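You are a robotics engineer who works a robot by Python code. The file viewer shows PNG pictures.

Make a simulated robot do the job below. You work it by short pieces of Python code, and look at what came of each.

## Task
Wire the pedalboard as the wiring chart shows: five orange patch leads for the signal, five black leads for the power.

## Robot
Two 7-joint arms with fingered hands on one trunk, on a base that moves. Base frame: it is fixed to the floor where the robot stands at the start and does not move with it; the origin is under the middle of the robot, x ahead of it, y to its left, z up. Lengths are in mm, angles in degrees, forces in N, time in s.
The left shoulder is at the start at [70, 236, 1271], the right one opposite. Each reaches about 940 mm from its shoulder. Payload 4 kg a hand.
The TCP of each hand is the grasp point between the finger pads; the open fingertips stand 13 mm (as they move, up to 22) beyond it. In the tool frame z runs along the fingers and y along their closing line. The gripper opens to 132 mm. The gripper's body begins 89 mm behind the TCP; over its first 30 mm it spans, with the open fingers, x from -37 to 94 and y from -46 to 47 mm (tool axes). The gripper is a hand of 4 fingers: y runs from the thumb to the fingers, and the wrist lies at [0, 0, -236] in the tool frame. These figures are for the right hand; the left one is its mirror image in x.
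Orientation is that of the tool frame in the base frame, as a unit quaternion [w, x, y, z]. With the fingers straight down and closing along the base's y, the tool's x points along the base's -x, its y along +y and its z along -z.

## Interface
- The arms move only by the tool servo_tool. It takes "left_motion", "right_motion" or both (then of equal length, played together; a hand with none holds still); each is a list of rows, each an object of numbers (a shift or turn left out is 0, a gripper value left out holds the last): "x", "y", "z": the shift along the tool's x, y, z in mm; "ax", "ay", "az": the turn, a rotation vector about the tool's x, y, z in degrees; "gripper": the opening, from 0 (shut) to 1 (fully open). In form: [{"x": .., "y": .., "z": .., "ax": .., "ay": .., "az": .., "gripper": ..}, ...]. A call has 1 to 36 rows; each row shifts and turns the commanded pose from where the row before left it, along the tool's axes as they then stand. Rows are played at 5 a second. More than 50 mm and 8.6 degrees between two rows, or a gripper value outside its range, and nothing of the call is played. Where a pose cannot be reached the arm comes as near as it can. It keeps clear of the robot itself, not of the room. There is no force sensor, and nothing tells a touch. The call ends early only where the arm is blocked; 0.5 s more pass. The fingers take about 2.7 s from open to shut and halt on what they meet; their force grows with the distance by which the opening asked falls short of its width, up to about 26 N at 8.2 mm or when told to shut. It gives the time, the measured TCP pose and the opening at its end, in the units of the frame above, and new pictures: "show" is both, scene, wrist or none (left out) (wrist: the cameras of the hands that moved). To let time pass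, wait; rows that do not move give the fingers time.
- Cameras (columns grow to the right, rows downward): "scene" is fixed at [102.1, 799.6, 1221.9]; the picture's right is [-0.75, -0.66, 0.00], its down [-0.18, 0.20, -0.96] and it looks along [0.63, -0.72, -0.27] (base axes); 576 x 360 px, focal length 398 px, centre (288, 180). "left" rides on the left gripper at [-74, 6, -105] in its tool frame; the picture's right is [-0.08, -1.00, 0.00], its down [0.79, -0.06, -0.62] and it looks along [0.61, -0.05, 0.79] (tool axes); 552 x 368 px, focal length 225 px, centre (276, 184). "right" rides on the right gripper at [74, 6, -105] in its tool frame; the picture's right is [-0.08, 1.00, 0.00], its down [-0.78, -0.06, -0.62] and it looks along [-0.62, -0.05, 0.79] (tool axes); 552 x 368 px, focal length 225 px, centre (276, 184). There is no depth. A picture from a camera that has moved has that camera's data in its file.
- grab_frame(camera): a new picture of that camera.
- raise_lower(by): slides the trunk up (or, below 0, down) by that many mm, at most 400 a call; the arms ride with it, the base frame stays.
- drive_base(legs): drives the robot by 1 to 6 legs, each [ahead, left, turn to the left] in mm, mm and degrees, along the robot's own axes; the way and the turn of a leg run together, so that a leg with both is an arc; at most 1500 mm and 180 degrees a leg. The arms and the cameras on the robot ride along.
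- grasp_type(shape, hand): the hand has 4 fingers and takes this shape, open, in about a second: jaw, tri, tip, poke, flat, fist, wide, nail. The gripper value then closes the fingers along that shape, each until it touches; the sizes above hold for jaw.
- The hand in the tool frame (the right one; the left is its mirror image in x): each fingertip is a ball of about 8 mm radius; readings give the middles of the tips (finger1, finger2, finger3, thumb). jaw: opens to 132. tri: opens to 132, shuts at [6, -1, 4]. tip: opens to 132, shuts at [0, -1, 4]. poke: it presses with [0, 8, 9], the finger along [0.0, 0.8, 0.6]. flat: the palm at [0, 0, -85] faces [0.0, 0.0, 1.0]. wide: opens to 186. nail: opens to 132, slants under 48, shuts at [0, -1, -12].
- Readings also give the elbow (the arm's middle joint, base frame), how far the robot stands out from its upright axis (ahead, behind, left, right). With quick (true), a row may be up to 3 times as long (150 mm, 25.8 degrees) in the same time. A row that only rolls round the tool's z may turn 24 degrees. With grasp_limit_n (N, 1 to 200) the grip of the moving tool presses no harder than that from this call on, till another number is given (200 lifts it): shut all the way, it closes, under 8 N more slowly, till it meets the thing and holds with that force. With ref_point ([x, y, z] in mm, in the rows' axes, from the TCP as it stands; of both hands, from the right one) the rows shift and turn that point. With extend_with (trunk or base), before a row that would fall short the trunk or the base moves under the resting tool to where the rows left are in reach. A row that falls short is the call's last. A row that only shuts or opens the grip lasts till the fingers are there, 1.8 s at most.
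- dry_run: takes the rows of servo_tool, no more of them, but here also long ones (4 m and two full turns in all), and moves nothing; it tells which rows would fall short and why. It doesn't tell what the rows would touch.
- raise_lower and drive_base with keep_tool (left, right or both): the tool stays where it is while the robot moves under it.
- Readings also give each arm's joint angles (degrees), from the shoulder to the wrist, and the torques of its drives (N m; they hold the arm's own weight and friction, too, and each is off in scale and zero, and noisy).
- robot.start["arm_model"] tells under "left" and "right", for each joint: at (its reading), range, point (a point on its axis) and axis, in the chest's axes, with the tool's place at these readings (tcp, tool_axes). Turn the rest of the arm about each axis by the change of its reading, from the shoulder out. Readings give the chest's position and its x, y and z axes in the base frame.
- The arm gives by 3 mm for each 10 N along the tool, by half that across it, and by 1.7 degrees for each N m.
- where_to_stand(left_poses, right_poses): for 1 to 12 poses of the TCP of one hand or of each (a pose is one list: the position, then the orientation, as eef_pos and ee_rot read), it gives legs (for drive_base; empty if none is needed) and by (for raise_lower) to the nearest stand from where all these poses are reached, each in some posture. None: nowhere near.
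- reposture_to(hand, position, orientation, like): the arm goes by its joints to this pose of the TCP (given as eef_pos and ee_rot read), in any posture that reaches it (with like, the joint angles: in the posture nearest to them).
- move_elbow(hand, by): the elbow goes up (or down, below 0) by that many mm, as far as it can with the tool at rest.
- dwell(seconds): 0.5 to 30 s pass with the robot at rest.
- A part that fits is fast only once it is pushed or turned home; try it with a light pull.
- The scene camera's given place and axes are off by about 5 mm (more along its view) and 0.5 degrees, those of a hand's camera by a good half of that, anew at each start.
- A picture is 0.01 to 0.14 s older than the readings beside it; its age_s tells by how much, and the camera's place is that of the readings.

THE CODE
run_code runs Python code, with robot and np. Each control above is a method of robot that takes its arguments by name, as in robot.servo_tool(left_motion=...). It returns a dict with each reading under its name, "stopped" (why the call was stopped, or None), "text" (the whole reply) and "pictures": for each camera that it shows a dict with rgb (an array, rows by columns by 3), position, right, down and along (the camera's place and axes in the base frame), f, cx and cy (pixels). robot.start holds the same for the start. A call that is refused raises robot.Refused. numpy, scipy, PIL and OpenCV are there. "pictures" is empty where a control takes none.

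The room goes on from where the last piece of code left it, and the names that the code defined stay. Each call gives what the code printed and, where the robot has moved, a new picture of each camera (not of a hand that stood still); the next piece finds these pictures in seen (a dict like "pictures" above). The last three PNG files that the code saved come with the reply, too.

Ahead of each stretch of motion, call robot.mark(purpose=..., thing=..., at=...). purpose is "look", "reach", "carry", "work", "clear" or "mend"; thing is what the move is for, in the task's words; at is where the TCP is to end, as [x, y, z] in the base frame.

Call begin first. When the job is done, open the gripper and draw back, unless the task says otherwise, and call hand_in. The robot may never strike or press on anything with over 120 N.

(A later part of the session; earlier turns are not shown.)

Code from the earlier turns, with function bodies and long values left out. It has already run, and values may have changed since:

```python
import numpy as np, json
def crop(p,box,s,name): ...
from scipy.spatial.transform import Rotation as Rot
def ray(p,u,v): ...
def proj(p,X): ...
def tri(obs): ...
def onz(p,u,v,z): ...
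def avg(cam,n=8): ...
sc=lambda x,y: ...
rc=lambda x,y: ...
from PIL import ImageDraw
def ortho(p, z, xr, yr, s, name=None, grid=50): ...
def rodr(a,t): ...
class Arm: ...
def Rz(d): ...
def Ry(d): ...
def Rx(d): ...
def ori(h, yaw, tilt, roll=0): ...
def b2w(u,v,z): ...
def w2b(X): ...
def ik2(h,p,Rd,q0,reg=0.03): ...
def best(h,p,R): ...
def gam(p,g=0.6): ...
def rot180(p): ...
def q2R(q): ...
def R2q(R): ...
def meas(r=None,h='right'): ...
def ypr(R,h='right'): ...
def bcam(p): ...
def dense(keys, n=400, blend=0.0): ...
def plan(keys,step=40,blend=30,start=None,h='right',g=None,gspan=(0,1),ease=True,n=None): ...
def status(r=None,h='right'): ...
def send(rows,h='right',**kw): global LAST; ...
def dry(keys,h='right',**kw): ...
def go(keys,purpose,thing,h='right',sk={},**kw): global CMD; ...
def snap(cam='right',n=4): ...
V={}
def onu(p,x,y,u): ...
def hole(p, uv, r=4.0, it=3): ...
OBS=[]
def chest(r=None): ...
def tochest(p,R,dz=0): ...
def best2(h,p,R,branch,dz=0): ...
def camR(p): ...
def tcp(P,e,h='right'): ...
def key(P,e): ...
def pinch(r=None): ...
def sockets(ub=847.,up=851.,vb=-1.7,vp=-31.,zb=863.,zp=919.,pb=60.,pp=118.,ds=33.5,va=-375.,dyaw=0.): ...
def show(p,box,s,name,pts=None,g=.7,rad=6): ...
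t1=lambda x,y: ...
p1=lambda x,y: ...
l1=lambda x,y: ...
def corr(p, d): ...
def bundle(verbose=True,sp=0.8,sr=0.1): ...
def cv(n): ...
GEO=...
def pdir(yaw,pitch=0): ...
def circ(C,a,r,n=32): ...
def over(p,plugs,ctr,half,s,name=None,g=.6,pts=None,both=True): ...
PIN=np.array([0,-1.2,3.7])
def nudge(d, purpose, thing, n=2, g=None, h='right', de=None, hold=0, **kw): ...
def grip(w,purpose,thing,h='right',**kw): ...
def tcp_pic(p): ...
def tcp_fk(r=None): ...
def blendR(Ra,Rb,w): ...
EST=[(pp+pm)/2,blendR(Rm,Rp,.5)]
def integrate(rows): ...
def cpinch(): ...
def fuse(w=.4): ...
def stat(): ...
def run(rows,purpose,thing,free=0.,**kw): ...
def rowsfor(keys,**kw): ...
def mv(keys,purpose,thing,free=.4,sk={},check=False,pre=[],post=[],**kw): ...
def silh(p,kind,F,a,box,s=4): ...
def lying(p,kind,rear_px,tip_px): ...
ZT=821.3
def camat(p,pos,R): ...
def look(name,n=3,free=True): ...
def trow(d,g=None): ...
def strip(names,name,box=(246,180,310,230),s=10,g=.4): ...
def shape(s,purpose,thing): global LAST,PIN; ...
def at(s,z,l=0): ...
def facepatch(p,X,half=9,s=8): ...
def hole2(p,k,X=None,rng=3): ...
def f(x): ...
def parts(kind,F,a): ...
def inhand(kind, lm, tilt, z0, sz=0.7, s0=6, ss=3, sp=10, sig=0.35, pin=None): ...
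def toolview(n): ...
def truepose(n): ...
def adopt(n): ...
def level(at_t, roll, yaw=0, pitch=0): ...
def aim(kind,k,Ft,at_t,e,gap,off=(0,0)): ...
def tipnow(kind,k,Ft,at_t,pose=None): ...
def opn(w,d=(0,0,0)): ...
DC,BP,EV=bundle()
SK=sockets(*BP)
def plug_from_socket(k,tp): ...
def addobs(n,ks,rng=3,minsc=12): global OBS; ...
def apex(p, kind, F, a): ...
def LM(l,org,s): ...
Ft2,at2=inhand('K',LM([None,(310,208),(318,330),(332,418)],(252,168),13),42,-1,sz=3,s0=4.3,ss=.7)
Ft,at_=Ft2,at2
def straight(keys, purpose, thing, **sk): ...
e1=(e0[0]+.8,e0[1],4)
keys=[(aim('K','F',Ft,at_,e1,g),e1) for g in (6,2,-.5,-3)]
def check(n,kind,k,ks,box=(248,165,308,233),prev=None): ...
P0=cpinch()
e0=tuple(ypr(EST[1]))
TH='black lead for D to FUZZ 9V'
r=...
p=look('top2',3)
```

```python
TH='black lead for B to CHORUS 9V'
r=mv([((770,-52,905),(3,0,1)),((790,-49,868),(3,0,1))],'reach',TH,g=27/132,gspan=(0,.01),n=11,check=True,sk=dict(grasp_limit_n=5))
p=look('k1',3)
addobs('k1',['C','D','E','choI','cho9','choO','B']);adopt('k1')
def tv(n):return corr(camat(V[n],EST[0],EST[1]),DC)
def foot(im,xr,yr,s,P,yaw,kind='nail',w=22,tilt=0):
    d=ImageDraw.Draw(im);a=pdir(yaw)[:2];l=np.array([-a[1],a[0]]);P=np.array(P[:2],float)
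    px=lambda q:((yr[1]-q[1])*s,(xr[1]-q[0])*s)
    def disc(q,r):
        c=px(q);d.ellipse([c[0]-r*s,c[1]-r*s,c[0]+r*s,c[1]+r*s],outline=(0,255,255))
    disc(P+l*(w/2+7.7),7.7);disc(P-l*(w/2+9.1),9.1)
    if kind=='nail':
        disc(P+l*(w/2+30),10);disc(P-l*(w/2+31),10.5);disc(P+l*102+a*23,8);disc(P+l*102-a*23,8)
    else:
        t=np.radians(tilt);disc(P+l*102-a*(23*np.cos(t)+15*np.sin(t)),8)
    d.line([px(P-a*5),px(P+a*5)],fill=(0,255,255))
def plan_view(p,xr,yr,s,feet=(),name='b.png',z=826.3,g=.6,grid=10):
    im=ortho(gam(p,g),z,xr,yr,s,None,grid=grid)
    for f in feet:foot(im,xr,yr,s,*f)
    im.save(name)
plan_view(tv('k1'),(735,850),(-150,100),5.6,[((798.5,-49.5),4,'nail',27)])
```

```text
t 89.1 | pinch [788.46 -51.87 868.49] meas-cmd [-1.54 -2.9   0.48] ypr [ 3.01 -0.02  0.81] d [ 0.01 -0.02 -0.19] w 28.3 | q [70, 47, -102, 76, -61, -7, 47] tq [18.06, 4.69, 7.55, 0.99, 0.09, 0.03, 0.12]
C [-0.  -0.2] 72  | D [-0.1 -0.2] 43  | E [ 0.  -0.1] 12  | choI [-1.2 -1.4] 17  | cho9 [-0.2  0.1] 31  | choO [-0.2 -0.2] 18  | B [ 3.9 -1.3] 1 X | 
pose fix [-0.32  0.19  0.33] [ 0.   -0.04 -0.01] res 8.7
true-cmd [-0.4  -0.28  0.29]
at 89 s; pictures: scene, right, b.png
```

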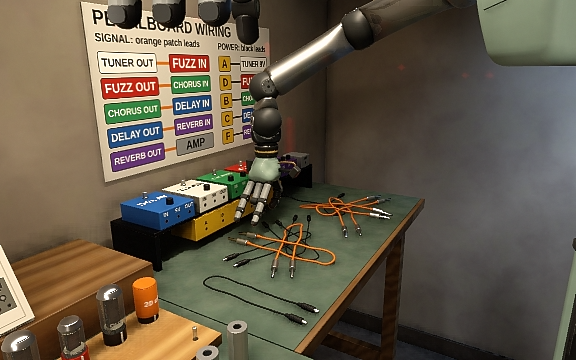

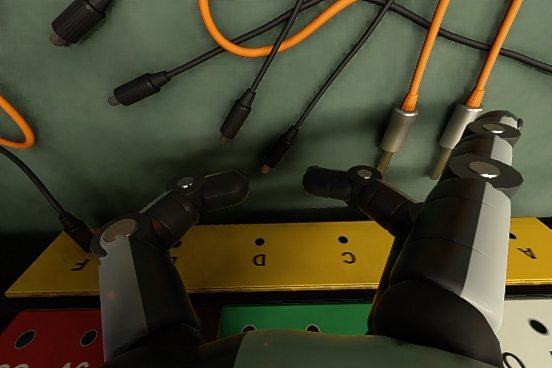

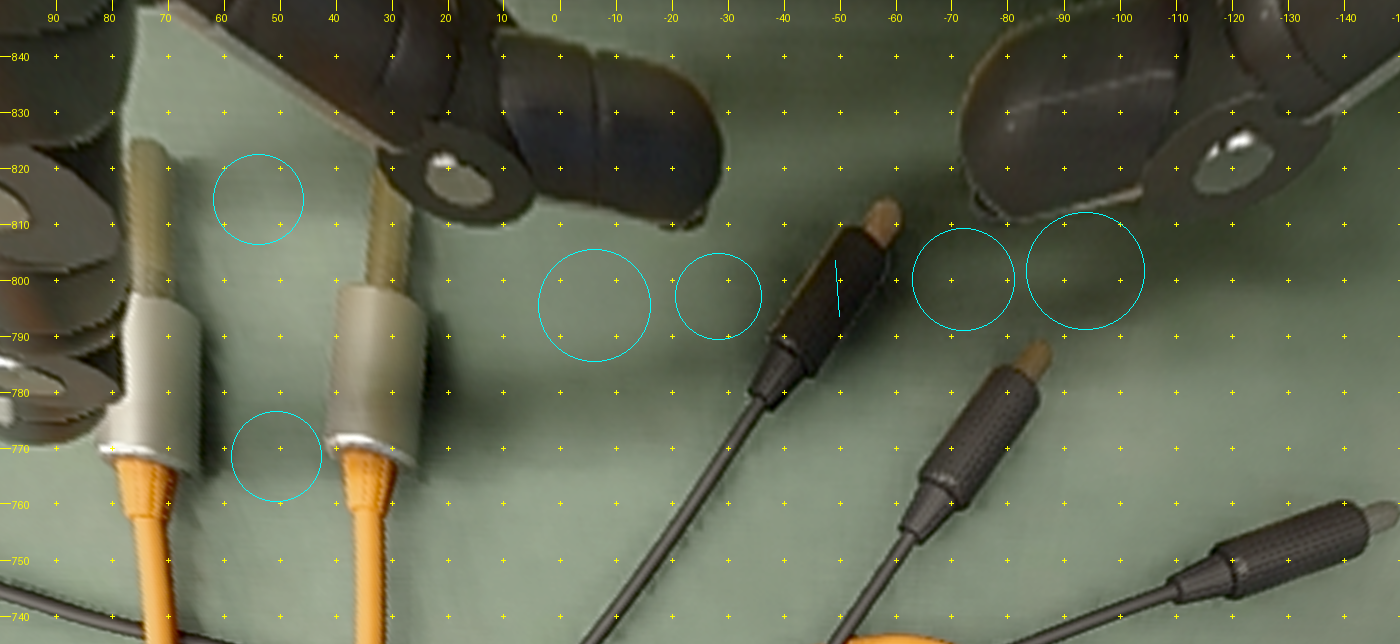

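```python
r=mv([((799,-49.5,840),(3,0,1)),((799,-49.5,827.8),(3,0,1))],'reach',TH,n=4,free=0)
r=straight([((796,-47.5,827.5),(1,0,1)),((793.5,-46,827),(-2,0,1)),((793.5,-46,824.8),(-2,0,.5))],'reach',TH)
r=run([dict(gripper=0.),dict(x=0.)],'reach',TH,grasp_limit_n=5)
look('k2',2,free=False)
r=run([trow([0,0,6]),trow([0,0,8]),trow([0,0,8]),trow([0,0,8])],'carry',TH,free=.4)
print(r['right_fingertips']);look('k3',2)
strip(['k2','k3'],'a.png',box=(236,140,316,225),s=8,g=.45)
```

```text
t 90.4 | pinch [800.6  -48.02 828.09] meas-cmd [1.62 1.45 0.28] ypr [3.01 0.1  0.8 ] d [ 0.01  0.1  -0.2 ] w 27.7 | q [66, 42, -102, 67, -57, -5, 43] tq [18.16, 4.35, 6.52, 0.53, 0.08, 0.17, -0.02]
t 91.2 | pinch [794.61 -44.51 825.69] meas-cmd [1.08 1.52 0.89] ypr [-1.71 -0.17  0.7 ] d [ 0.29 -0.17  0.2 ] w 27.7 | q [65, 42, -101, 68, -57, -6, 48] tq [17.9, 3.49, 6.29, 0.52, -0.07, 0.15, 0.05]
t 93.0 | pinch [794.44 -43.82 826.18] meas-cmd [0.92 2.26 1.39] ypr [-1.6  -0.14  1.05] d [ 0.4  -0.14  0.55] w 7.1 | q [65, 42, -101, 68, -57, -6, 48] tq [17.7, 5.7, 5.85, 0.34, -0.42, -0.17, 0.02]
t 94.6 | pinch [791.77 -44.9  854.69] meas-cmd [-1.74  1.15 -0.11] ypr [-1.71 -0.05  0.81] d [ 0.29 -0.05  0.31] w 6.7 | q [68, 45, -99, 73, -61, -8, 50] tq [18.8, 4.19, 7.75, 0.28, -0.15, 0.14, 0.05]
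[[23.1, 90.9, -2.8], [0.3, 8.8, -11.3], [-22.7, 92.3, -2.8], [-0.5, -14.4, -12.9]]
at 95 s; pictures: scene, right, a.png
```

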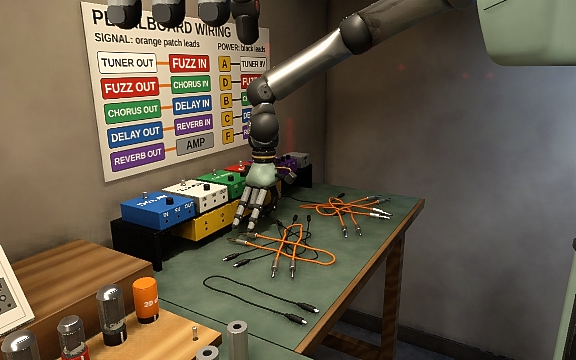

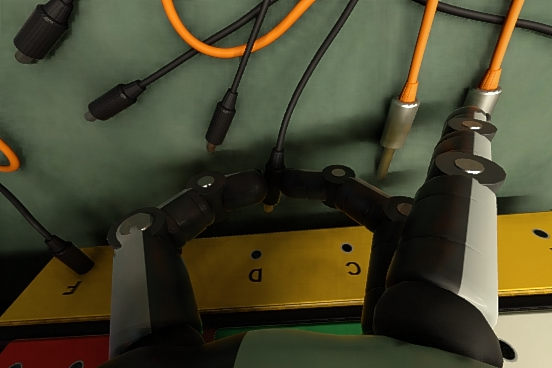

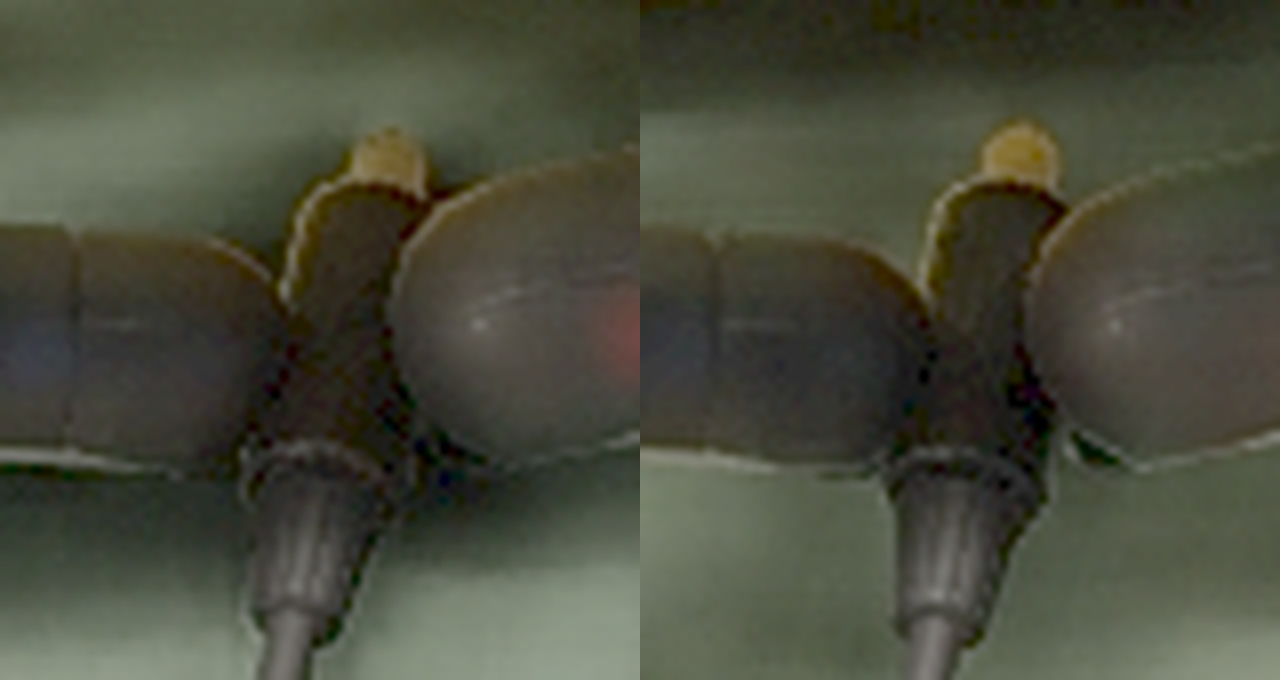

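```python
def vis(n,ks=None,**kw):
    # sockets in view and not behind the fingers: let the score decide
    p=cv(n);out=[]
    for k,X in SK.items():
        if k in PLUGGED or (X-p['position'])@p['along']<30:continue
        uv=proj(p,X)
        if 8<uv[0]<544 and 8<uv[1]<360 and np.linalg.norm(X-p['position'])<330:out.append(k)
    return out
PLUGGED={'F'}
def locate(n,skip=(),rng=2.5,minsc=15):
    global OBS
    OBS=[o for o in OBS if o[0]!=n];c=[]
    for k in vis(n):
        if k in skip:continue
        with np.errstate(all='ignore'):
            try:uv,d,sc_=hole2(cv(n),k,rng=rng)
            except Exception:continue
        if sc_>=minsc and np.isfinite(d).all() and np.abs(d).max()<rng-.2:c.append((k,uv,proj(cv(n),SK[k]),sc_))
    for k,uv,_,_ in c:OBS.append((n,k,uv))
    import io,contextlib
    for it in range(6):
        with contextlib.redirect_stdout(io.StringIO()):pos,R=truepose(n)
        cam=corr(camat(V[n],pos,R),DC);res=[(np.linalg.norm(proj(cam,SK[k])-uv),k) for m,k,uv in OBS if m==n]
        if not res or max(res)[0]<.6:break
        OBS=[o for o in OBS if not(o[0]==n and o[1]==max(res)[1])]
    print('sockets',[k for _,k in res],'worst px',round(max(res)[0],2) if res else None,'| true-cmd',pos-EST[0])
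    V[n]['true']=(pos,R);return pos,R
def settle(n,**kw):
    pos,R=locate(n,**kw);EST[0]=pos.copy();EST[1]=R.copy()
k='cho9'
r=mv([((795,-42,895),(0,0,15)),(SK[k]+[-41,0,0],(0,-3,36))],'carry',TH,check=True,step=18,sk=dict(grasp_limit_n=15))
print(r['right_fingertips'])
p=look('k4',4);settle('k4')
show(p,(254,140,304,225),11,'a.png',g=.4)
```

```text
t 98.2 | pinch [808.86 -33.54 921.54] meas-cmd [ 1.32 -0.72  0.15] ypr [-0.43 -3.11 35.72] d [-0.43 -0.11 -0.28] w 3.8 | q [62, 60, -89, 74, -45, 24, 36] tq [15.67, 7.8, 8.63, 0.62, 0.7, 0.75, 0.08]
[[22.9, 87.8, -1.5], [0.2, 8.3, -11.0], [-23.0, 77.4, 3.5], [-0.6, -13.1, -13.5]]
sockets ['A', 'B', 'dlyO', 'tunI', 'tun9', 'choI', 'cho9', 'choO'] worst px 0.31 | true-cmd [0.98 0.11 0.41]
at 98 s; pictures: scene, right, a.png
```

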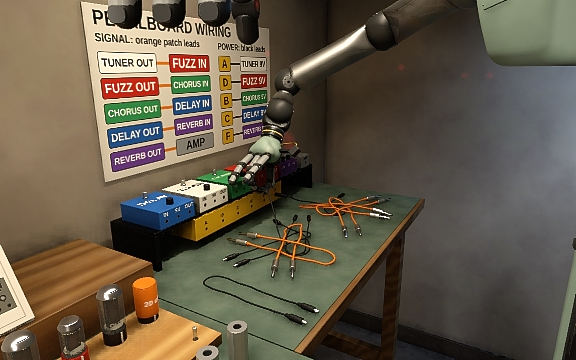

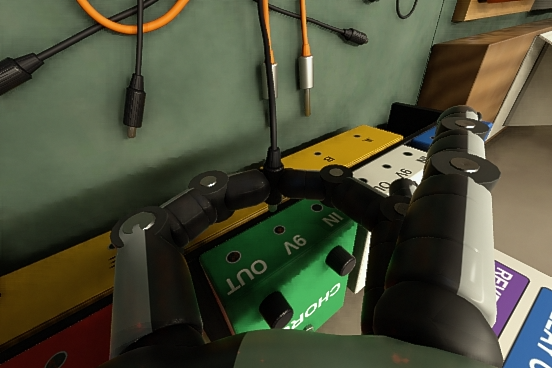

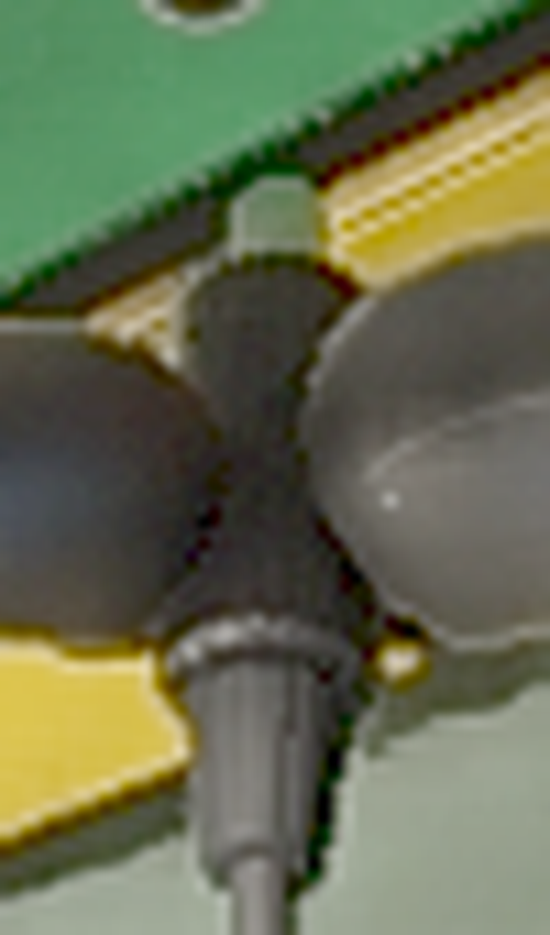

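```python
Ft,at_=inhand('K',LM([(275,172),(272,255),(262,652),(258,845)],(254,140),11),0,.5,s0=8)
over(toolview('k4'),[('K',Ft,at_)],np.array([278,186]),(25,42),8,'a.png',g=.4)
e=level(at_,36);print(e,tipnow('K',k,Ft,at_))
def handpts(shape_='nail',squeezed=True):
    # spheres (tool frame) for clearance checks
    def seg(a,b,r0,r1,n=6):return [(np.array(a)*(1-t)+np.array(b)*t,r0*(1-t)+r1*t) for t in np.linspace(0,1,n)]
    S=[]
    if shape_=='nail':f=[(0,9,-11),(0,32,-14),(0,52,-40),(0,30,-89)];t=[(0,-13.5,-13),(0,-35,-17),(0,-55,-43),(0,-30,-89)]
    else:f=[(0,10,4),(0,29,-10),(0,44,-40),(0,30,-89)];t=[(0,-13.5,3),(0,-26,-14),(0,-47,-41),(0,-30,-89)]
    w=[(78,3.6),(72,-19),(60,-50),(30,-89)] if squeezed else [(102,-11.5),(90,-29),(67,-54),(30,-89)]
    out={}
    for n,c,rr in (('finger',f,(7.7,9.5,11,12)),('thumb',t,(9.1,10.5,12,13)),('wingF',[(-23,)+x for x in w],(7.7,9.5,11,12)),('wingR',[(23,)+x for x in w],(7.7,9.5,11,12))):
        out[n]=sum([seg(c[i],c[i+1],rr[i],rr[i+1]) for i in range(3)],[])
    out['palm']=[(np.array([x,y,z]),12) for x in (-28,28) for y in (-34,-17,0,17,34) for z in (-101,-125)]
    out['cam']=[(np.array([78,y,-103]),16) for y in (-8,6,20)]
    return out
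KNOB=[-147.4,-231.5,-265,-298,-3.5,-62,83.3,199.4]
def dbox(P,lo,hi):
    d=np.maximum(np.maximum(np.array(lo)-P,P-np.array(hi)),0);return np.linalg.norm(d)
def dseg(P,A,B):
    t=np.clip((P-A)@(B-A)/((B-A)@(B-A)),0,1);return np.linalg.norm(P-A-t*(B-A))
def clear(P,e,shape_,squeezed=True,lim=6,own=None):
    R=ori('right',*e);p=np.array(P,float)-R@PIN;U=SK['cho9'][0];res={}
    for n,S in handpts(shape_,squeezed).items():
        for c,r in S:
            X=p+R@c;ds={'table':X[2]-ZT,'brick':dbox(X,(U,-219,843),(U+80,153,896)),'shelf':dbox(X,(U,-425,896),(U+130,262,903))}
            for q in ('dly','tun','cho','fuz','rev'):
                v=SK[q+'9'][1];ds[q]=dbox(X,(U,v-50,903),(U+110,v+50,946.5))
            ds['ampbox']=dbox(X,(U,SK['amp'][1]-32,903),(U+80,SK['amp'][1]+32,946.5))
            for v in KNOB:ds['knob%d'%v]=dseg(X,np.array([U+18,v,946]),np.array([U+18,v,954]))-7
            for q in PLUGGED:
                if q==own:continue
                G=GEO['K' if len(q)==1 or q.endswith('9') else 'O']
                ds['plug '+q]=min(dseg(X,SK[q],SK[q]-[G['L']-3,0,0])-G['r'],dseg(X,SK[q],SK[q]-[G['L']+9,0,0])-3)
            for m,d in ds.items():
                if d-r<res.get((n,m),99):res[(n,m)]=d-r
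    print('clear:',{f'{a}/{b}':round(float(v),1) for (a,b),v in sorted(res.items(),key=lambda x:x[1]) if v<lim})
clear(aim('K',k,Ft,at_,e,-7),e,'nail')
```

```text
s,side,drop,pitch,yaw [ 9.57 -0.21  0.56  2.25 -5.91] sd [0.49 0.1  0.67 0.75 0.34] res [-0.1  0.2  0.  -0.4  0.   0.4  0.  -0.3]
box (253, 144, 303, 228) s 8
(np.float64(7.307302904120905), np.float64(2.0518314751066837), 36) [-16.17  -1.8   -1.71]
clear: {'thumb/fuz': -2.9, 'thumb/cho': -0.8, 'thumb/shelf': 3.4, 'wingF/tun': 5.8}
at 98 s; pictures: a.png
```

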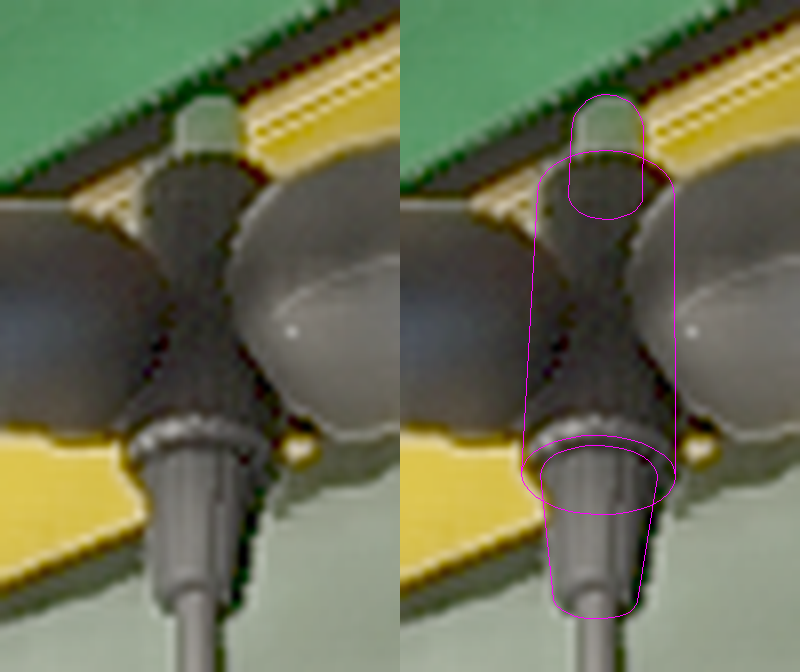

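```python
def ins_keys(kind,k,Ft,at_,e0,prof):
    # prof: (gap, dyaw, dtilt, on_tip). on_tip: the tip is put on the axis; else the pinch stays where the level plug has it
    keys=[]
    for g,dy,dt,ontip in prof:
        e=(e0[0]+dy,e0[1]+dt,e0[2]);keys.append((aim(kind,k,Ft,at_,e if ontip else e0,g),e))
    return keys
keys=ins_keys('K',k,Ft,at_,e,[(11,-2,0,1),(6,-2,0,1),(2,-2,0,1),(-.5,-2,0,1),(-3,-2.5,-.3,0),(-5.5,-4,-1,0),(-8,-5.5,-2,0),(-10,-5.5,-2,0),(-12,-5.5,-2,0)])
clear(keys[-1][0]-[3,0,0],keys[-1][1],'nail')
r=straight(keys,'work',TH,grasp_limit_n=20)
def check(n,kind,k):
    p=look(n,3,free=False);tp=locate(n,skip=(k,));print('tip-socket',tipnow(kind,k,Ft,at_,tp));return tp
tp=check('k5','K',k)
strip(['k4','k5'],'a.png',box=(250,140,306,225),s=8,g=.4)
```

```text
clear: {'thumb/fuz': -0.3, 'thumb/cho': 1.3, 'thumb/shelf': 4.1, 'wingF/tun': 5.0, 'finger/cho': 5.4}
t 100.3 | pinch [832.08 -33.55 921.61] meas-cmd [-5.32 -0.54 -0.31] ypr [ 1.96  0.12 36.09] d [0.15 0.07 0.09] w 3.0 | q [62, 57, -89, 69, -45, 26, 33] tq [19.33, 8.84, 9.9, -2.19, 2.22, -0.76, 0.07]
sockets ['A', 'B', 'C', 'D', 'E', 'dlyO', 'tunI', 'tun9', 'tunO', 'fuz9'] worst px 0.51 | true-cmd [-5.42  1.03 -0.78]
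tip-socket [ 6.53 -0.48 -1.36]
at 100 s; pictures: scene, right, a.png
```

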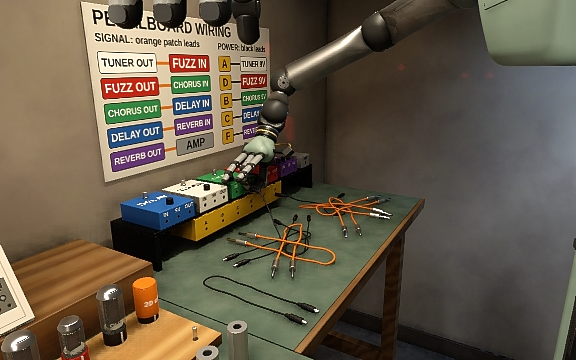

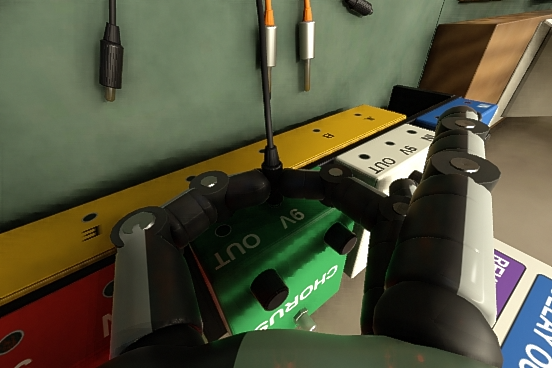

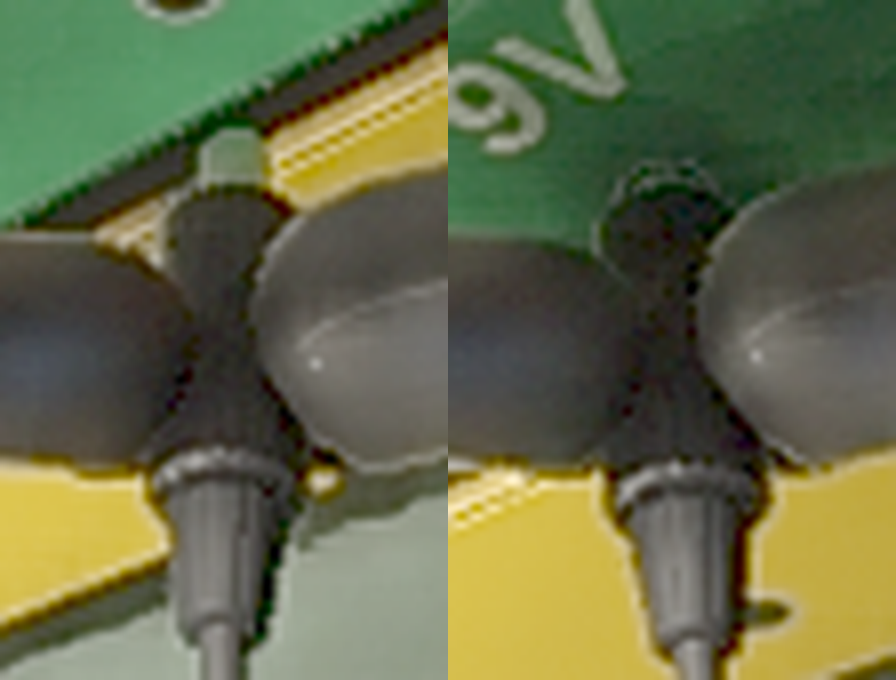

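```python
show(V['k5'],(254,140,304,225),11,'a.png',g=.35)
show(V['k5'],(60,20,552,260),2.8,'b.png',g=.5)
Fq,aq=inhand('K',LM([None,(668-448,185),(692-448,487),(697-448,628)],(250,140),8),0,.5,s0=10)
def world(Fq,aq,tp,k):
    Fw=tp[0]+tp[1]@Fq;aw=tp[1]@aq;print('front-socket',Fw-SK[k],'yaw',np.degrees(np.arctan2(aw[1],aw[0])).round(1),'pitch',np.degrees(np.arcsin(aw[2])).round(1))
world(Fq,aq,tp,k)
clear(tp[0]+tp[1]@PIN,tuple(ypr(tp[1])),'nail',lim=10)
```

```text
s,side,drop,pitch,yaw [10.22 -0.64  0.39  4.36 -1.32] sd [0.5  0.13 0.68 1.21 0.46] res [ 0.1 -0.  -0.3  0.3  0.2 -0.2]
front-socket [-3.08  0.17 -0.24] yaw -1.7 pitch 2.8
clear: {'thumb/fuz': 1.9, 'thumb/cho': 3.5, 'wingF/tun': 4.3, 'thumb/shelf': 5.9, 'finger/cho': 7.9, 'thumb/brick': 9.4}
at 100 s; pictures: a.png, b.png
```

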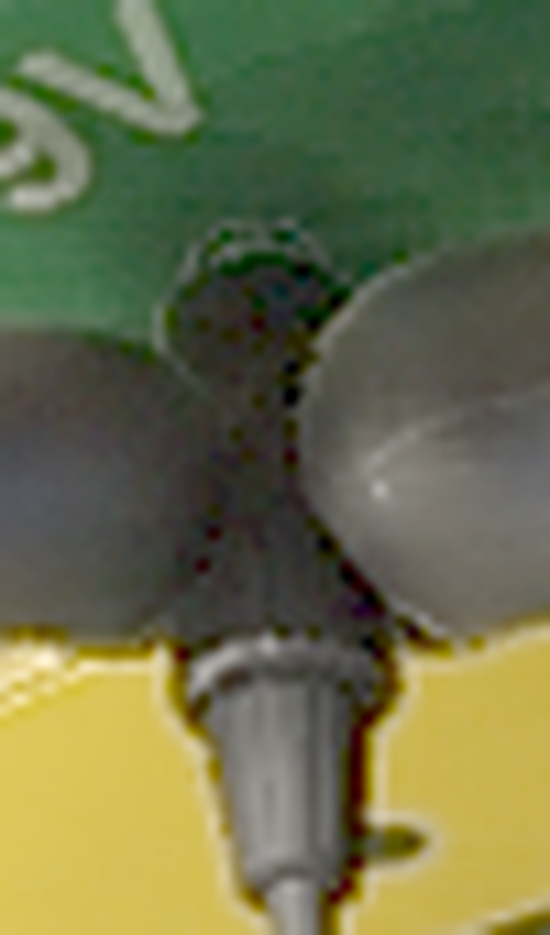

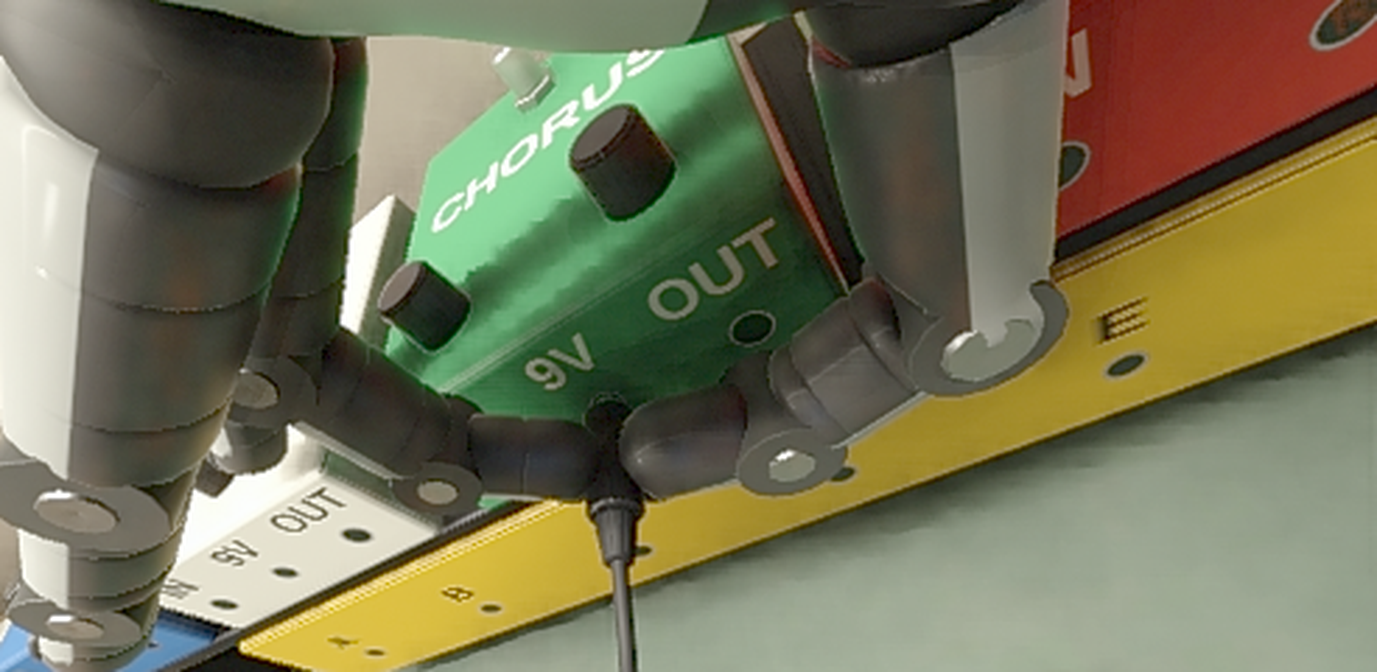

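```python
r=run([trow([0,-.6,1.0]),trow([1.5,0,0]),trow([0,0,0])],'work',TH)
tp=check('k6','K',k)
strip(['k5','k6'],'a.png',box=(250,140,306,225),s=8,g=.35)
```

```text
t 101.3 | pinch [835.67 -32.93 921.21] meas-cmd [-3.23  0.69 -1.71] ypr [ 1.96  0.12 36.09] d [0.15 0.07 0.09] w 3.2 | q [62, 57, -89, 68, -45, 26, 32] tq [18.98, 9.73, 8.89, -1.73, 1.81, -0.71, 0.02]
sockets ['A', 'B', 'C', 'D', 'E', 'tunI', 'tun9', 'tunO', 'fuzI'] worst px 0.17 | true-cmd [-4.01  1.35 -1.63]
tip-socket [ 9.43 -0.76 -1.23]
at 101 s; pictures: scene, right, a.png
```

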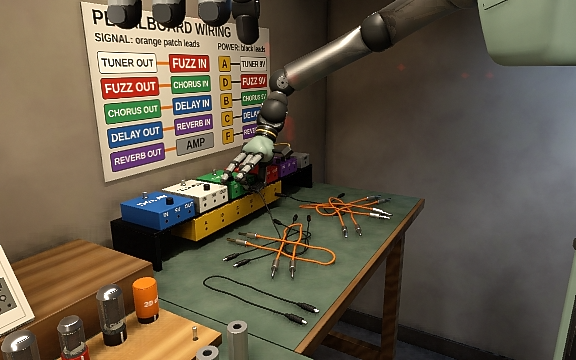

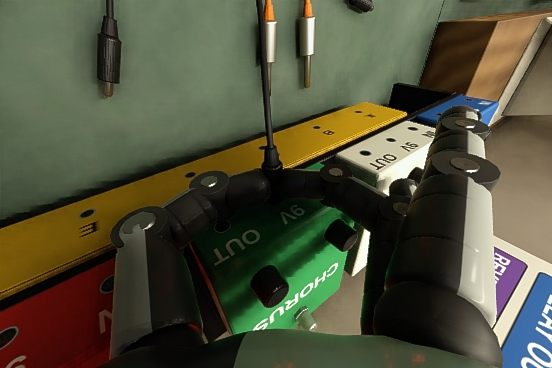

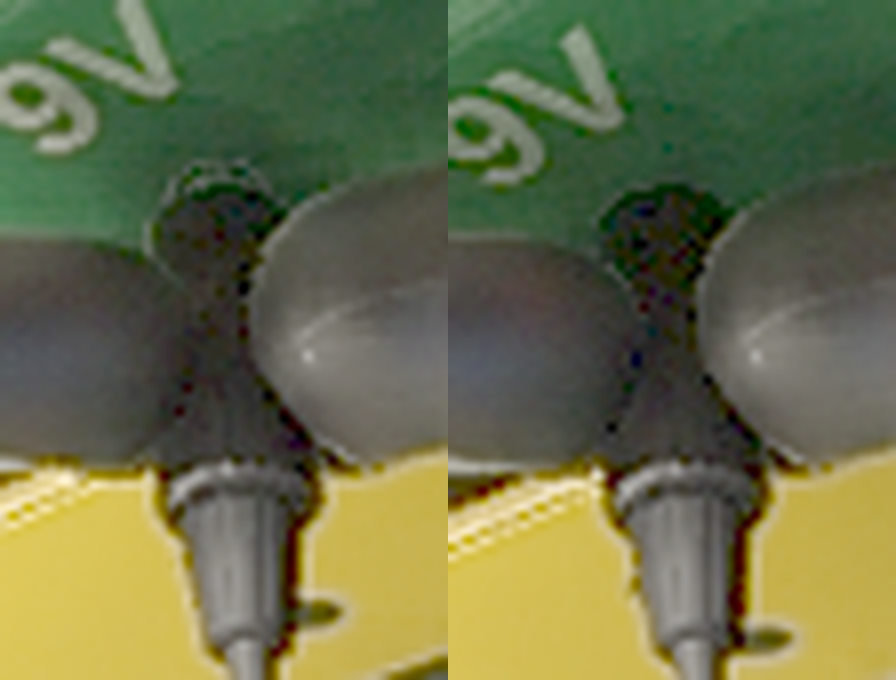

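```python
def regrip(k,tp,roll=4):
    global Ft,at_
    d=tp[0]-EST[0]
    r=run([trow(d*.9,19),dict(x=0.),dict(x=0.)],'clear',TH,grasp_limit_n=200)
    P0=cpinch();up=-EST[1][:,2];e0=tuple(ypr(EST[1]));e=(4.5,42,roll)
    r=mv([(P0+18*up+[-10,0,0],e0),(SK[k]+[-52,0,30],e)],'reach',TH,step=32,g=.5,gspan=(.3,1),check=True)
    shape('tip','reach',TH)
    Pg=SK[k]+[-18.5,0,-.1]
    r=mv([(Pg+[-16,0,16],e)],'reach',TH,g=20/132,gspan=(0,.01),n=10)
    look(k+'_rg',3);settle(k+'_rg',skip=(k,))
    r=mv([(Pg,e)],'reach',TH,n=3,free=0,post=[dict(gripper=4/132),dict(x=0.)])
    look(k+'_rg2',2,free=False);tp=locate(k+'_rg2',skip=(k,));Ft,at_=plug_from_socket(k,tp)
    print('pinch-socket',tp[0]+tp[1]@PIN-SK[k]);return tp
def tobrick(k,b,roll=4):
    e=(4.5,42,roll)
    r=run([trow([-3,0,0])]*3+[trow([-5,0,0])]*2,'carry',TH)
    if r['right_gripper_width']<5:print('LOST');return
    P=aim('K',b,Ft,at_,e,12);P0=cpinch();mid=(P+P0)/2+[-6,0,6]
    r=mv([(mid,e),(P,e)],'carry',TH,step=22,check=True)
    look(b+'_s',4);settle(b+'_s',skip=(b,))
    over(toolview(b+'_s'),[('K',Ft,at_)],np.array([278,198]),(26,30),13,'a.png',g=.4)
tp=regrip('cho9',tp)
tobrick('cho9','B')
```

```text
t 102.3 | pinch [835.66 -33.84 920.13] meas-cmd [ 0.41 -1.45 -1.34] ypr [ 1.91  0.33 35.96] d [ 0.1   0.27 -0.04] w 13.8 | q [62, 57, -89, 69, -44, 25, 33] tq [15.99, 8.18, 8.23, 0.98, 0.65, 0.61, 0.05]
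t 105.2 | pinch [793.19 -34.39 950.41] meas-cmd [-3.4  -1.47 -0.95] ypr [ 4.75 41.92  4.47] d [ 0.25 -0.08  0.47] w 57.2 | q [55, 67, -95, 114, -15, -54, 28] tq [12.43, 6.86, 7.9, 2.79, 1.21, -0.07, 0.02]
t 110.9 | pinch [813.94 -33.41 937.68] meas-cmd [-0.13 -0.58  0.41] ypr [ 4.85 42.12  4.03] d [0.35 0.12 0.03] w 20.0 | q [57, 65, -97, 111, -15, -52, 28] tq [12.1, 6.46, 8.08, 3.05, 1.22, -0.12, 0.03]
sockets ['A', 'B', 'C', 'D', 'E', 'tunI', 'tun9', 'tunO', 'choI', 'choO', 'fuzI', 'fuz9', 'fuzO'] worst px 0.12 | true-cmd [ 0.09  0.37 -0.22]
t 113.2 | pinch [830.29 -32.64 920.28] meas-cmd [ 0.22  0.21 -0.99] ypr [ 4.22 42.16  4.01] d [-0.28  0.16  0.01] w 8.6 | q [56, 63, -97, 106, -13, -50, 28] tq [13.03, 7.08, 7.68, 3.15, 1.08, -0.15, 0.1]
sockets ['A', 'B', 'C', 'D', 'E', 'tunO', 'fuzI', 'fuz9', 'fuzO'] worst px 0.18 | true-cmd [ 1.05 -0.62 -1.31]
pinch-socket [-17.45  -0.63  -1.41]
t 114.7 | pinch [811.96 -32.54 921.48] meas-cmd [0.9  0.31 0.21] ypr [ 4.33 42.06  3.99] d [-0.17  0.06 -0.01] w 7.7 | q [55, 64, -98, 109, -12, -53, 27] tq [12.33, 7.13, 7.59, 3.33, 1.22, -0.19, 0.06]
t 117.0 | pinch [811.05  54.43 860.68] meas-cmd [ 0.67 -2.04 -1.23] ypr [ 4.32 42.16  3.97] d [-0.18  0.16 -0.03] w 7.7 | q [52, 47, -99, 96, -9, -56, 28] tq [15.38, 5.46, 7.22, 3.68, 1.16, -0.13, 0.01]
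sockets ['A', 'C', 'D', 'E', 'dlyI', 'tun9', 'tunO', 'choI', 'choO', 'fuzI'] worst px 0.23 | true-cmd [ 0.43  0.1  -0.79]
box (252, 168, 304, 228) s 13
at 117 s; pictures: scene, right, a.png
```

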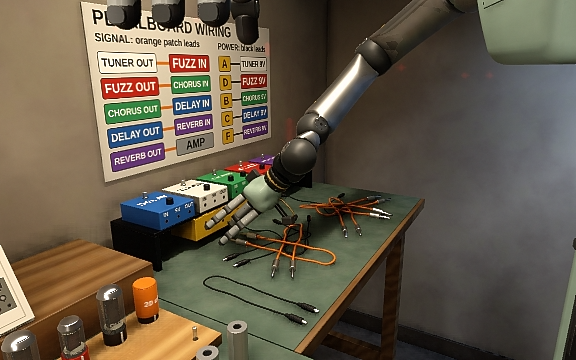

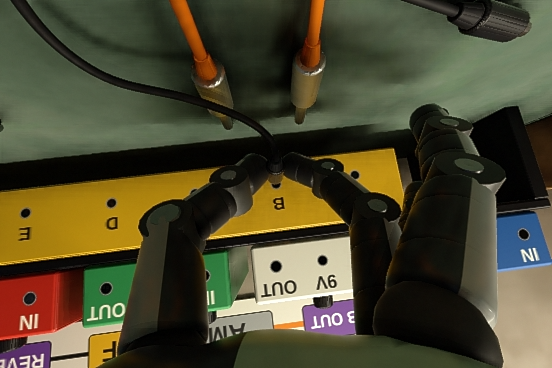

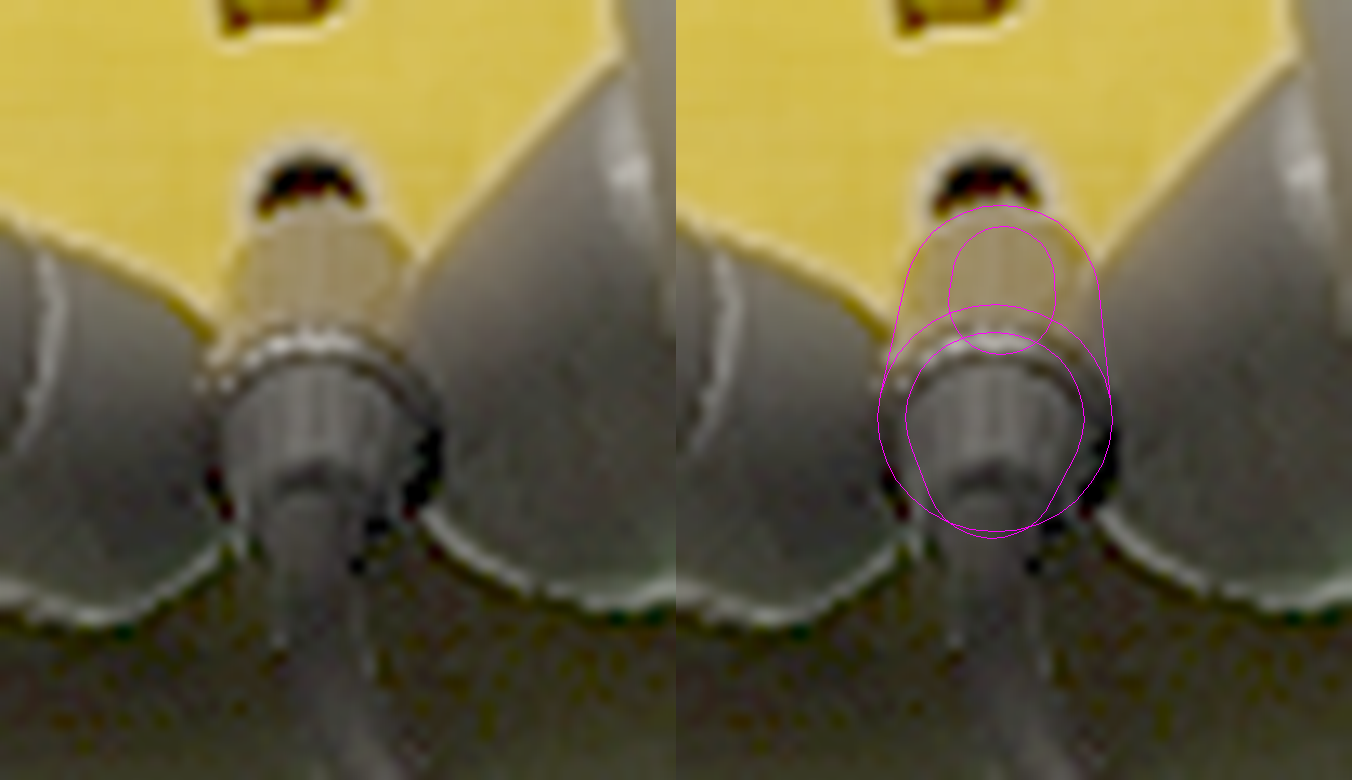

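```python
def brickin(b,lm,s0,roll=4,over_=4.5):
    global Ft,at_
    Ft,at_=inhand('K',LM(lm,(252,168),13),42,-1,sz=3,s0=s0,ss=.7)
    e0=level(at_,roll);print(e0)
    # yaw needed at the end to keep the front spare finger off the face
    P=aim('K',b,Ft,at_,e0,-9);R=ori('right',*e0);w=P-R@PIN+R@np.array([-23,78,3.6]);need=max(0,(w[0]+7.7+.3-SK[b][0])/78*57.3);print('extra yaw',need)
    keys=ins_keys('K',b,Ft,at_,e0,[(6,0,0,1),(2,0,0,1),(-.5,0,0,1),(-3,0,0,1),(-5.5,need*.4,0,0),(-8,need*.8,0,0),(-10.5,need,0,0),(-9-over_,need,0,0),(-9-over_,need,0,0)])
    r=straight(keys,'work',TH)
    tp=check(b+'_in','K',b)
    return tp
def pull(kind,k,tp,by=1.3):
    d=tp[0]-EST[0]
    r=run([trow([d[0],d[1]*.7,d[2]*.7]),trow([-by,0,0])],'work',TH)
    return check(k+'_pull',kind,k)
tp=brickin('B',[None,(320,200),(318,358),(316,468)],6.2)
strip(['B_s','B_in'],'a.png',box=(248,165,308,233),s=9,g=.4)
```

```text
s,side,drop,pitch,yaw [ 6.25  0.89 -0.51  4.71 -3.89] sd [0.7  0.12 0.25 0.54 0.51] res [-0.  -0.2 -0.   0.6  0.  -0.4]
(np.float64(3.884004484715049), np.float64(37.554763812710995), 4)
extra yaw 2.5261202823159765
t 119.1 | pinch [832.07  54.86 863.47] meas-cmd [-3.83 -1.49  0.78] ypr [ 6.43 36.92  3.91] d [ 0.02 -0.63 -0.09] w 8.4 | q [52, 47, -91, 92, -22, -49, 31] tq [19.76, 6.24, 10.77, 1.46, 2.32, -0.86, 0.05]
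sockets ['A', 'C', 'D', 'dly9', 'tun9', 'tunO', 'cho9', 'choO'] worst px 0.09 | true-cmd [-3.41 -0.51  1.  ]
tip-socket [10.    0.53  0.72]
at 119 s; pictures: scene, right, a.png
```

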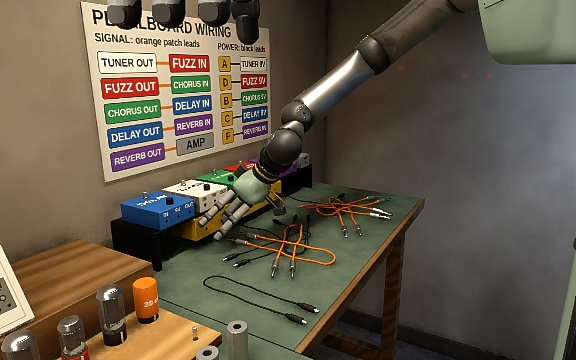

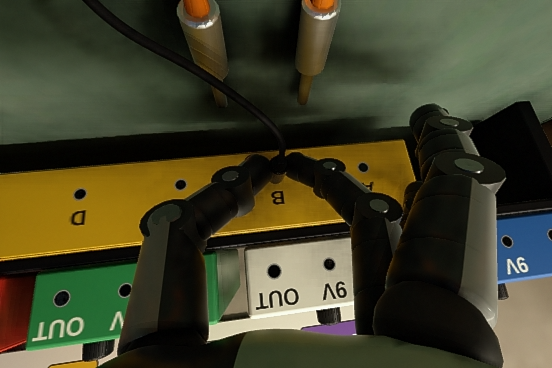

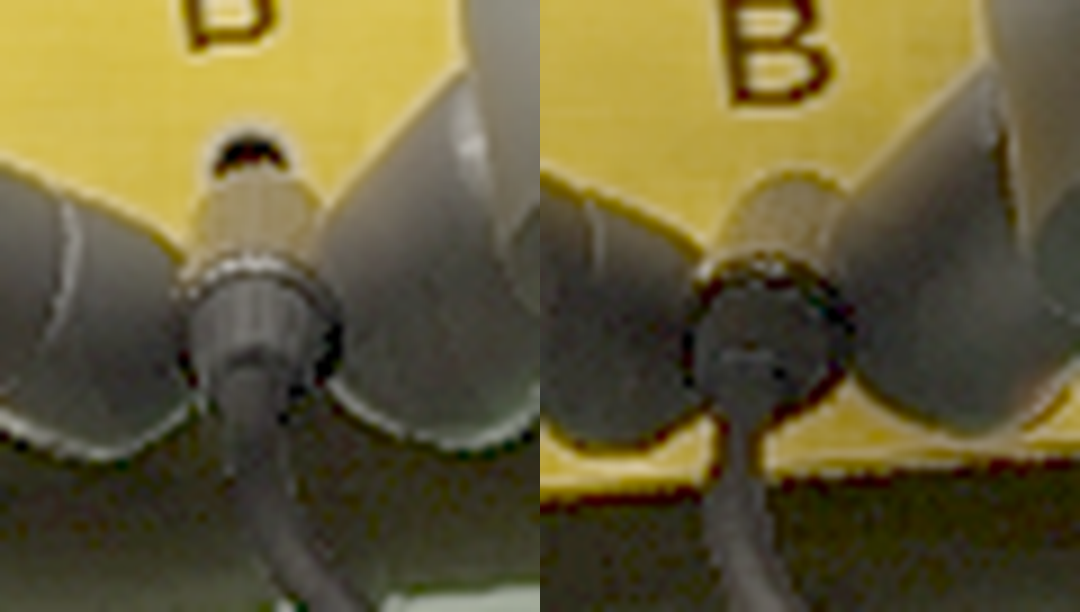

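```python
tp=pull('K','B',tp)
PLUGGED.add('B')
def letgo(tp,w=20):
    d=tp[0]-EST[0]
    return run([trow(d*.9,w),dict(x=0.)],'clear',TH,grasp_limit_n=200)
letgo(tp)
P0=cpinch();e0=tuple(ypr(EST[1]))
TH='black lead for D to FUZZ 9V'
r=mv([(P0+[-20,0,24],e0),((750,10,930),(-5,15,0)),((700,-60,975),(-20,-3,0))],'reach',TH,step=40,g=.9,gspan=(.25,1),check=True)
shape('nail','reach',TH)
p=look('top3',3);settle('top3')
ortho(gam(tv('top3'),.65),826,(600,870),(-260,230),3,'a.png')
```

```text
t 119.7 | pinch [831.43  53.56 864.78] meas-cmd [ 0.22 -2.43  1.38] ypr [ 6.26 37.3   4.04] d [-0.15 -0.25  0.04] w 7.9 | q [52, 47, -91, 93, -22, -49, 31] tq [16.44, 6.03, 9.01, 3.37, 1.46, -0.62, 0.03]
sockets ['A', 'C', 'D', 'dly9', 'tun9', 'tunO', 'cho9', 'choO'] worst px 0.14 | true-cmd [ 1.08 -0.52  1.38]
tip-socket [9.79 0.11 1.92]
t 120.6 | pinch [832.75  55.13 868.08] meas-cmd [ 0.58 -0.38  3.44] ypr [ 6.16 37.3   4.08] d [-0.25 -0.25  0.08] w 11.1 | q [52, 47, -91, 93, -22, -49, 31] tq [16.1, 4.83, 7.98, 3.36, 1.13, -0.24, 0.07]
t 123.2 | pinch [701.97 -62.14 976.5 ] meas-cmd [ 1.96 -2.14  1.51] ypr [-19.95  -2.87   0.01] d [0.05 0.13 0.01] w 59.2 | q [79, 61, -96, 108, -77, -7, 87] tq [14.53, 3.0, 8.56, 0.83, -0.1, 0.22, -0.05]
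sockets ['C', 'D', 'E', 'choI', 'cho9', 'choO', 'fuzI', 'fuz9', 'fuzO'] worst px 0.11 | true-cmd [ 0.24 -0.43  1.  ]
at 124 s; pictures: scene, right, a.png
```

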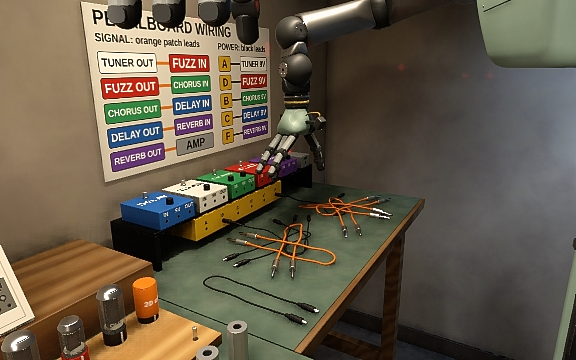

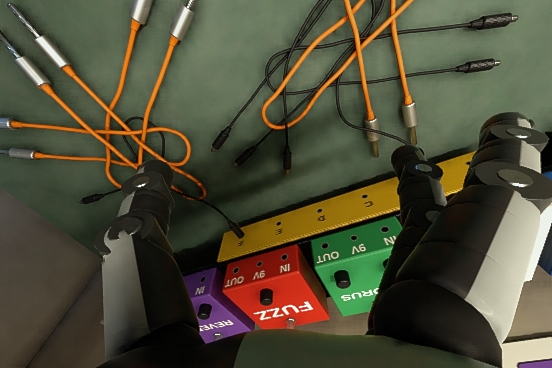

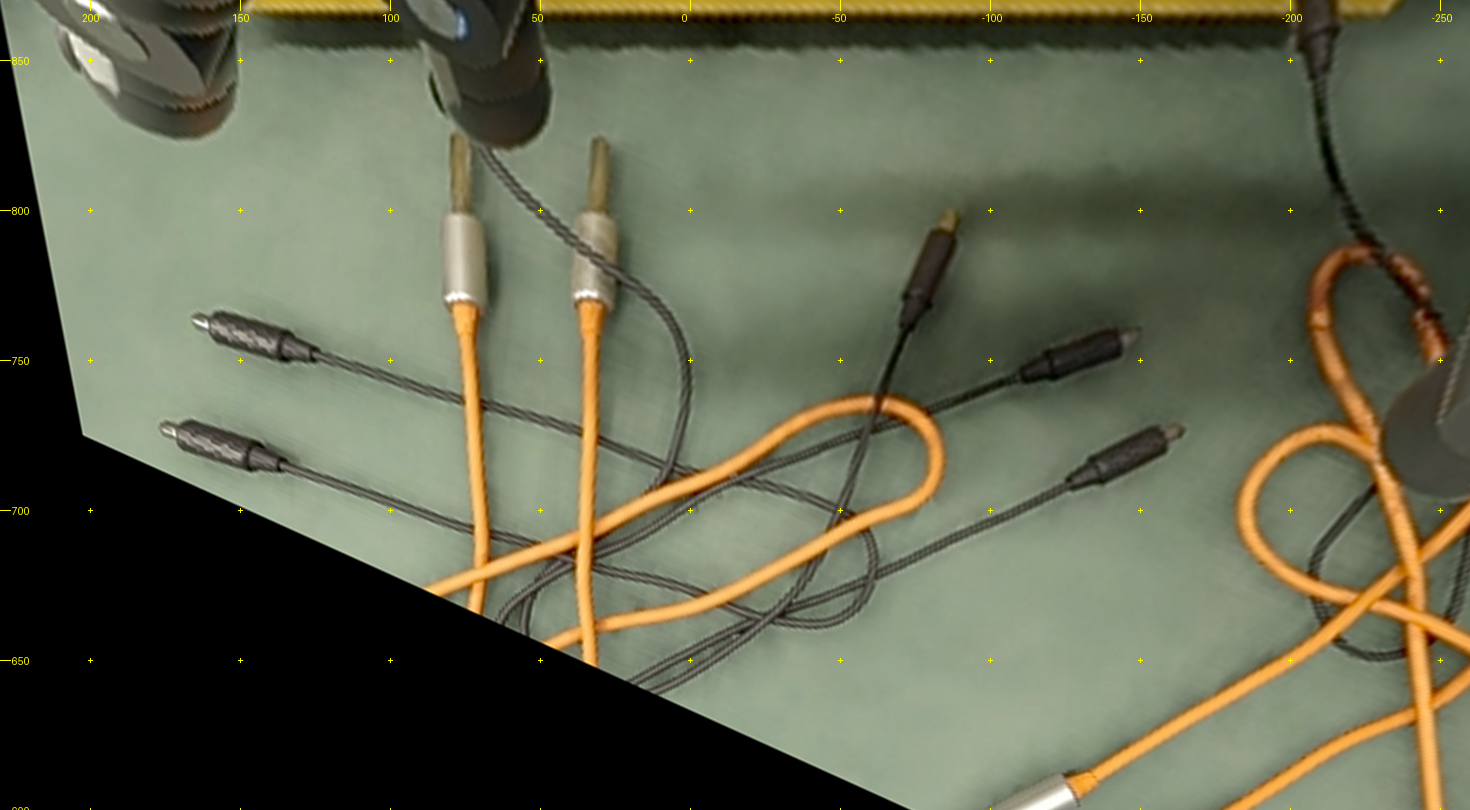

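```python
r=mv([((722,-160,905),(-65,0,1)),((722,-168,872),(-72,0,1))],'reach',TH,g=22/132,gspan=(0,.01),n=12,check=True,sk=dict(grasp_limit_n=5))
p=look('d1',3);settle('d1')
plan_view(tv('d1'),(660,850),(-230,-50),5.6,[((725.7,-173),-72),((715.5,-141.5),-77)])
```

```text
t 127.1 | pinch [ 720.54 -167.86  870.48] meas-cmd [-1.48  0.18 -1.52] ypr [-71.93  -0.33   1.01] d [ 0.07 -0.33  0.01] w 22.5 | q [62, 68, -97, 94, -56, -13, 116] tq [12.48, 7.34, 7.51, 1.45, 0.1, 0.01, 0.0]
sockets ['fuzO'] worst px 0.03 | true-cmd [-0.17  0.65 -0.51]
at 127 s; pictures: scene, right, b.png
```

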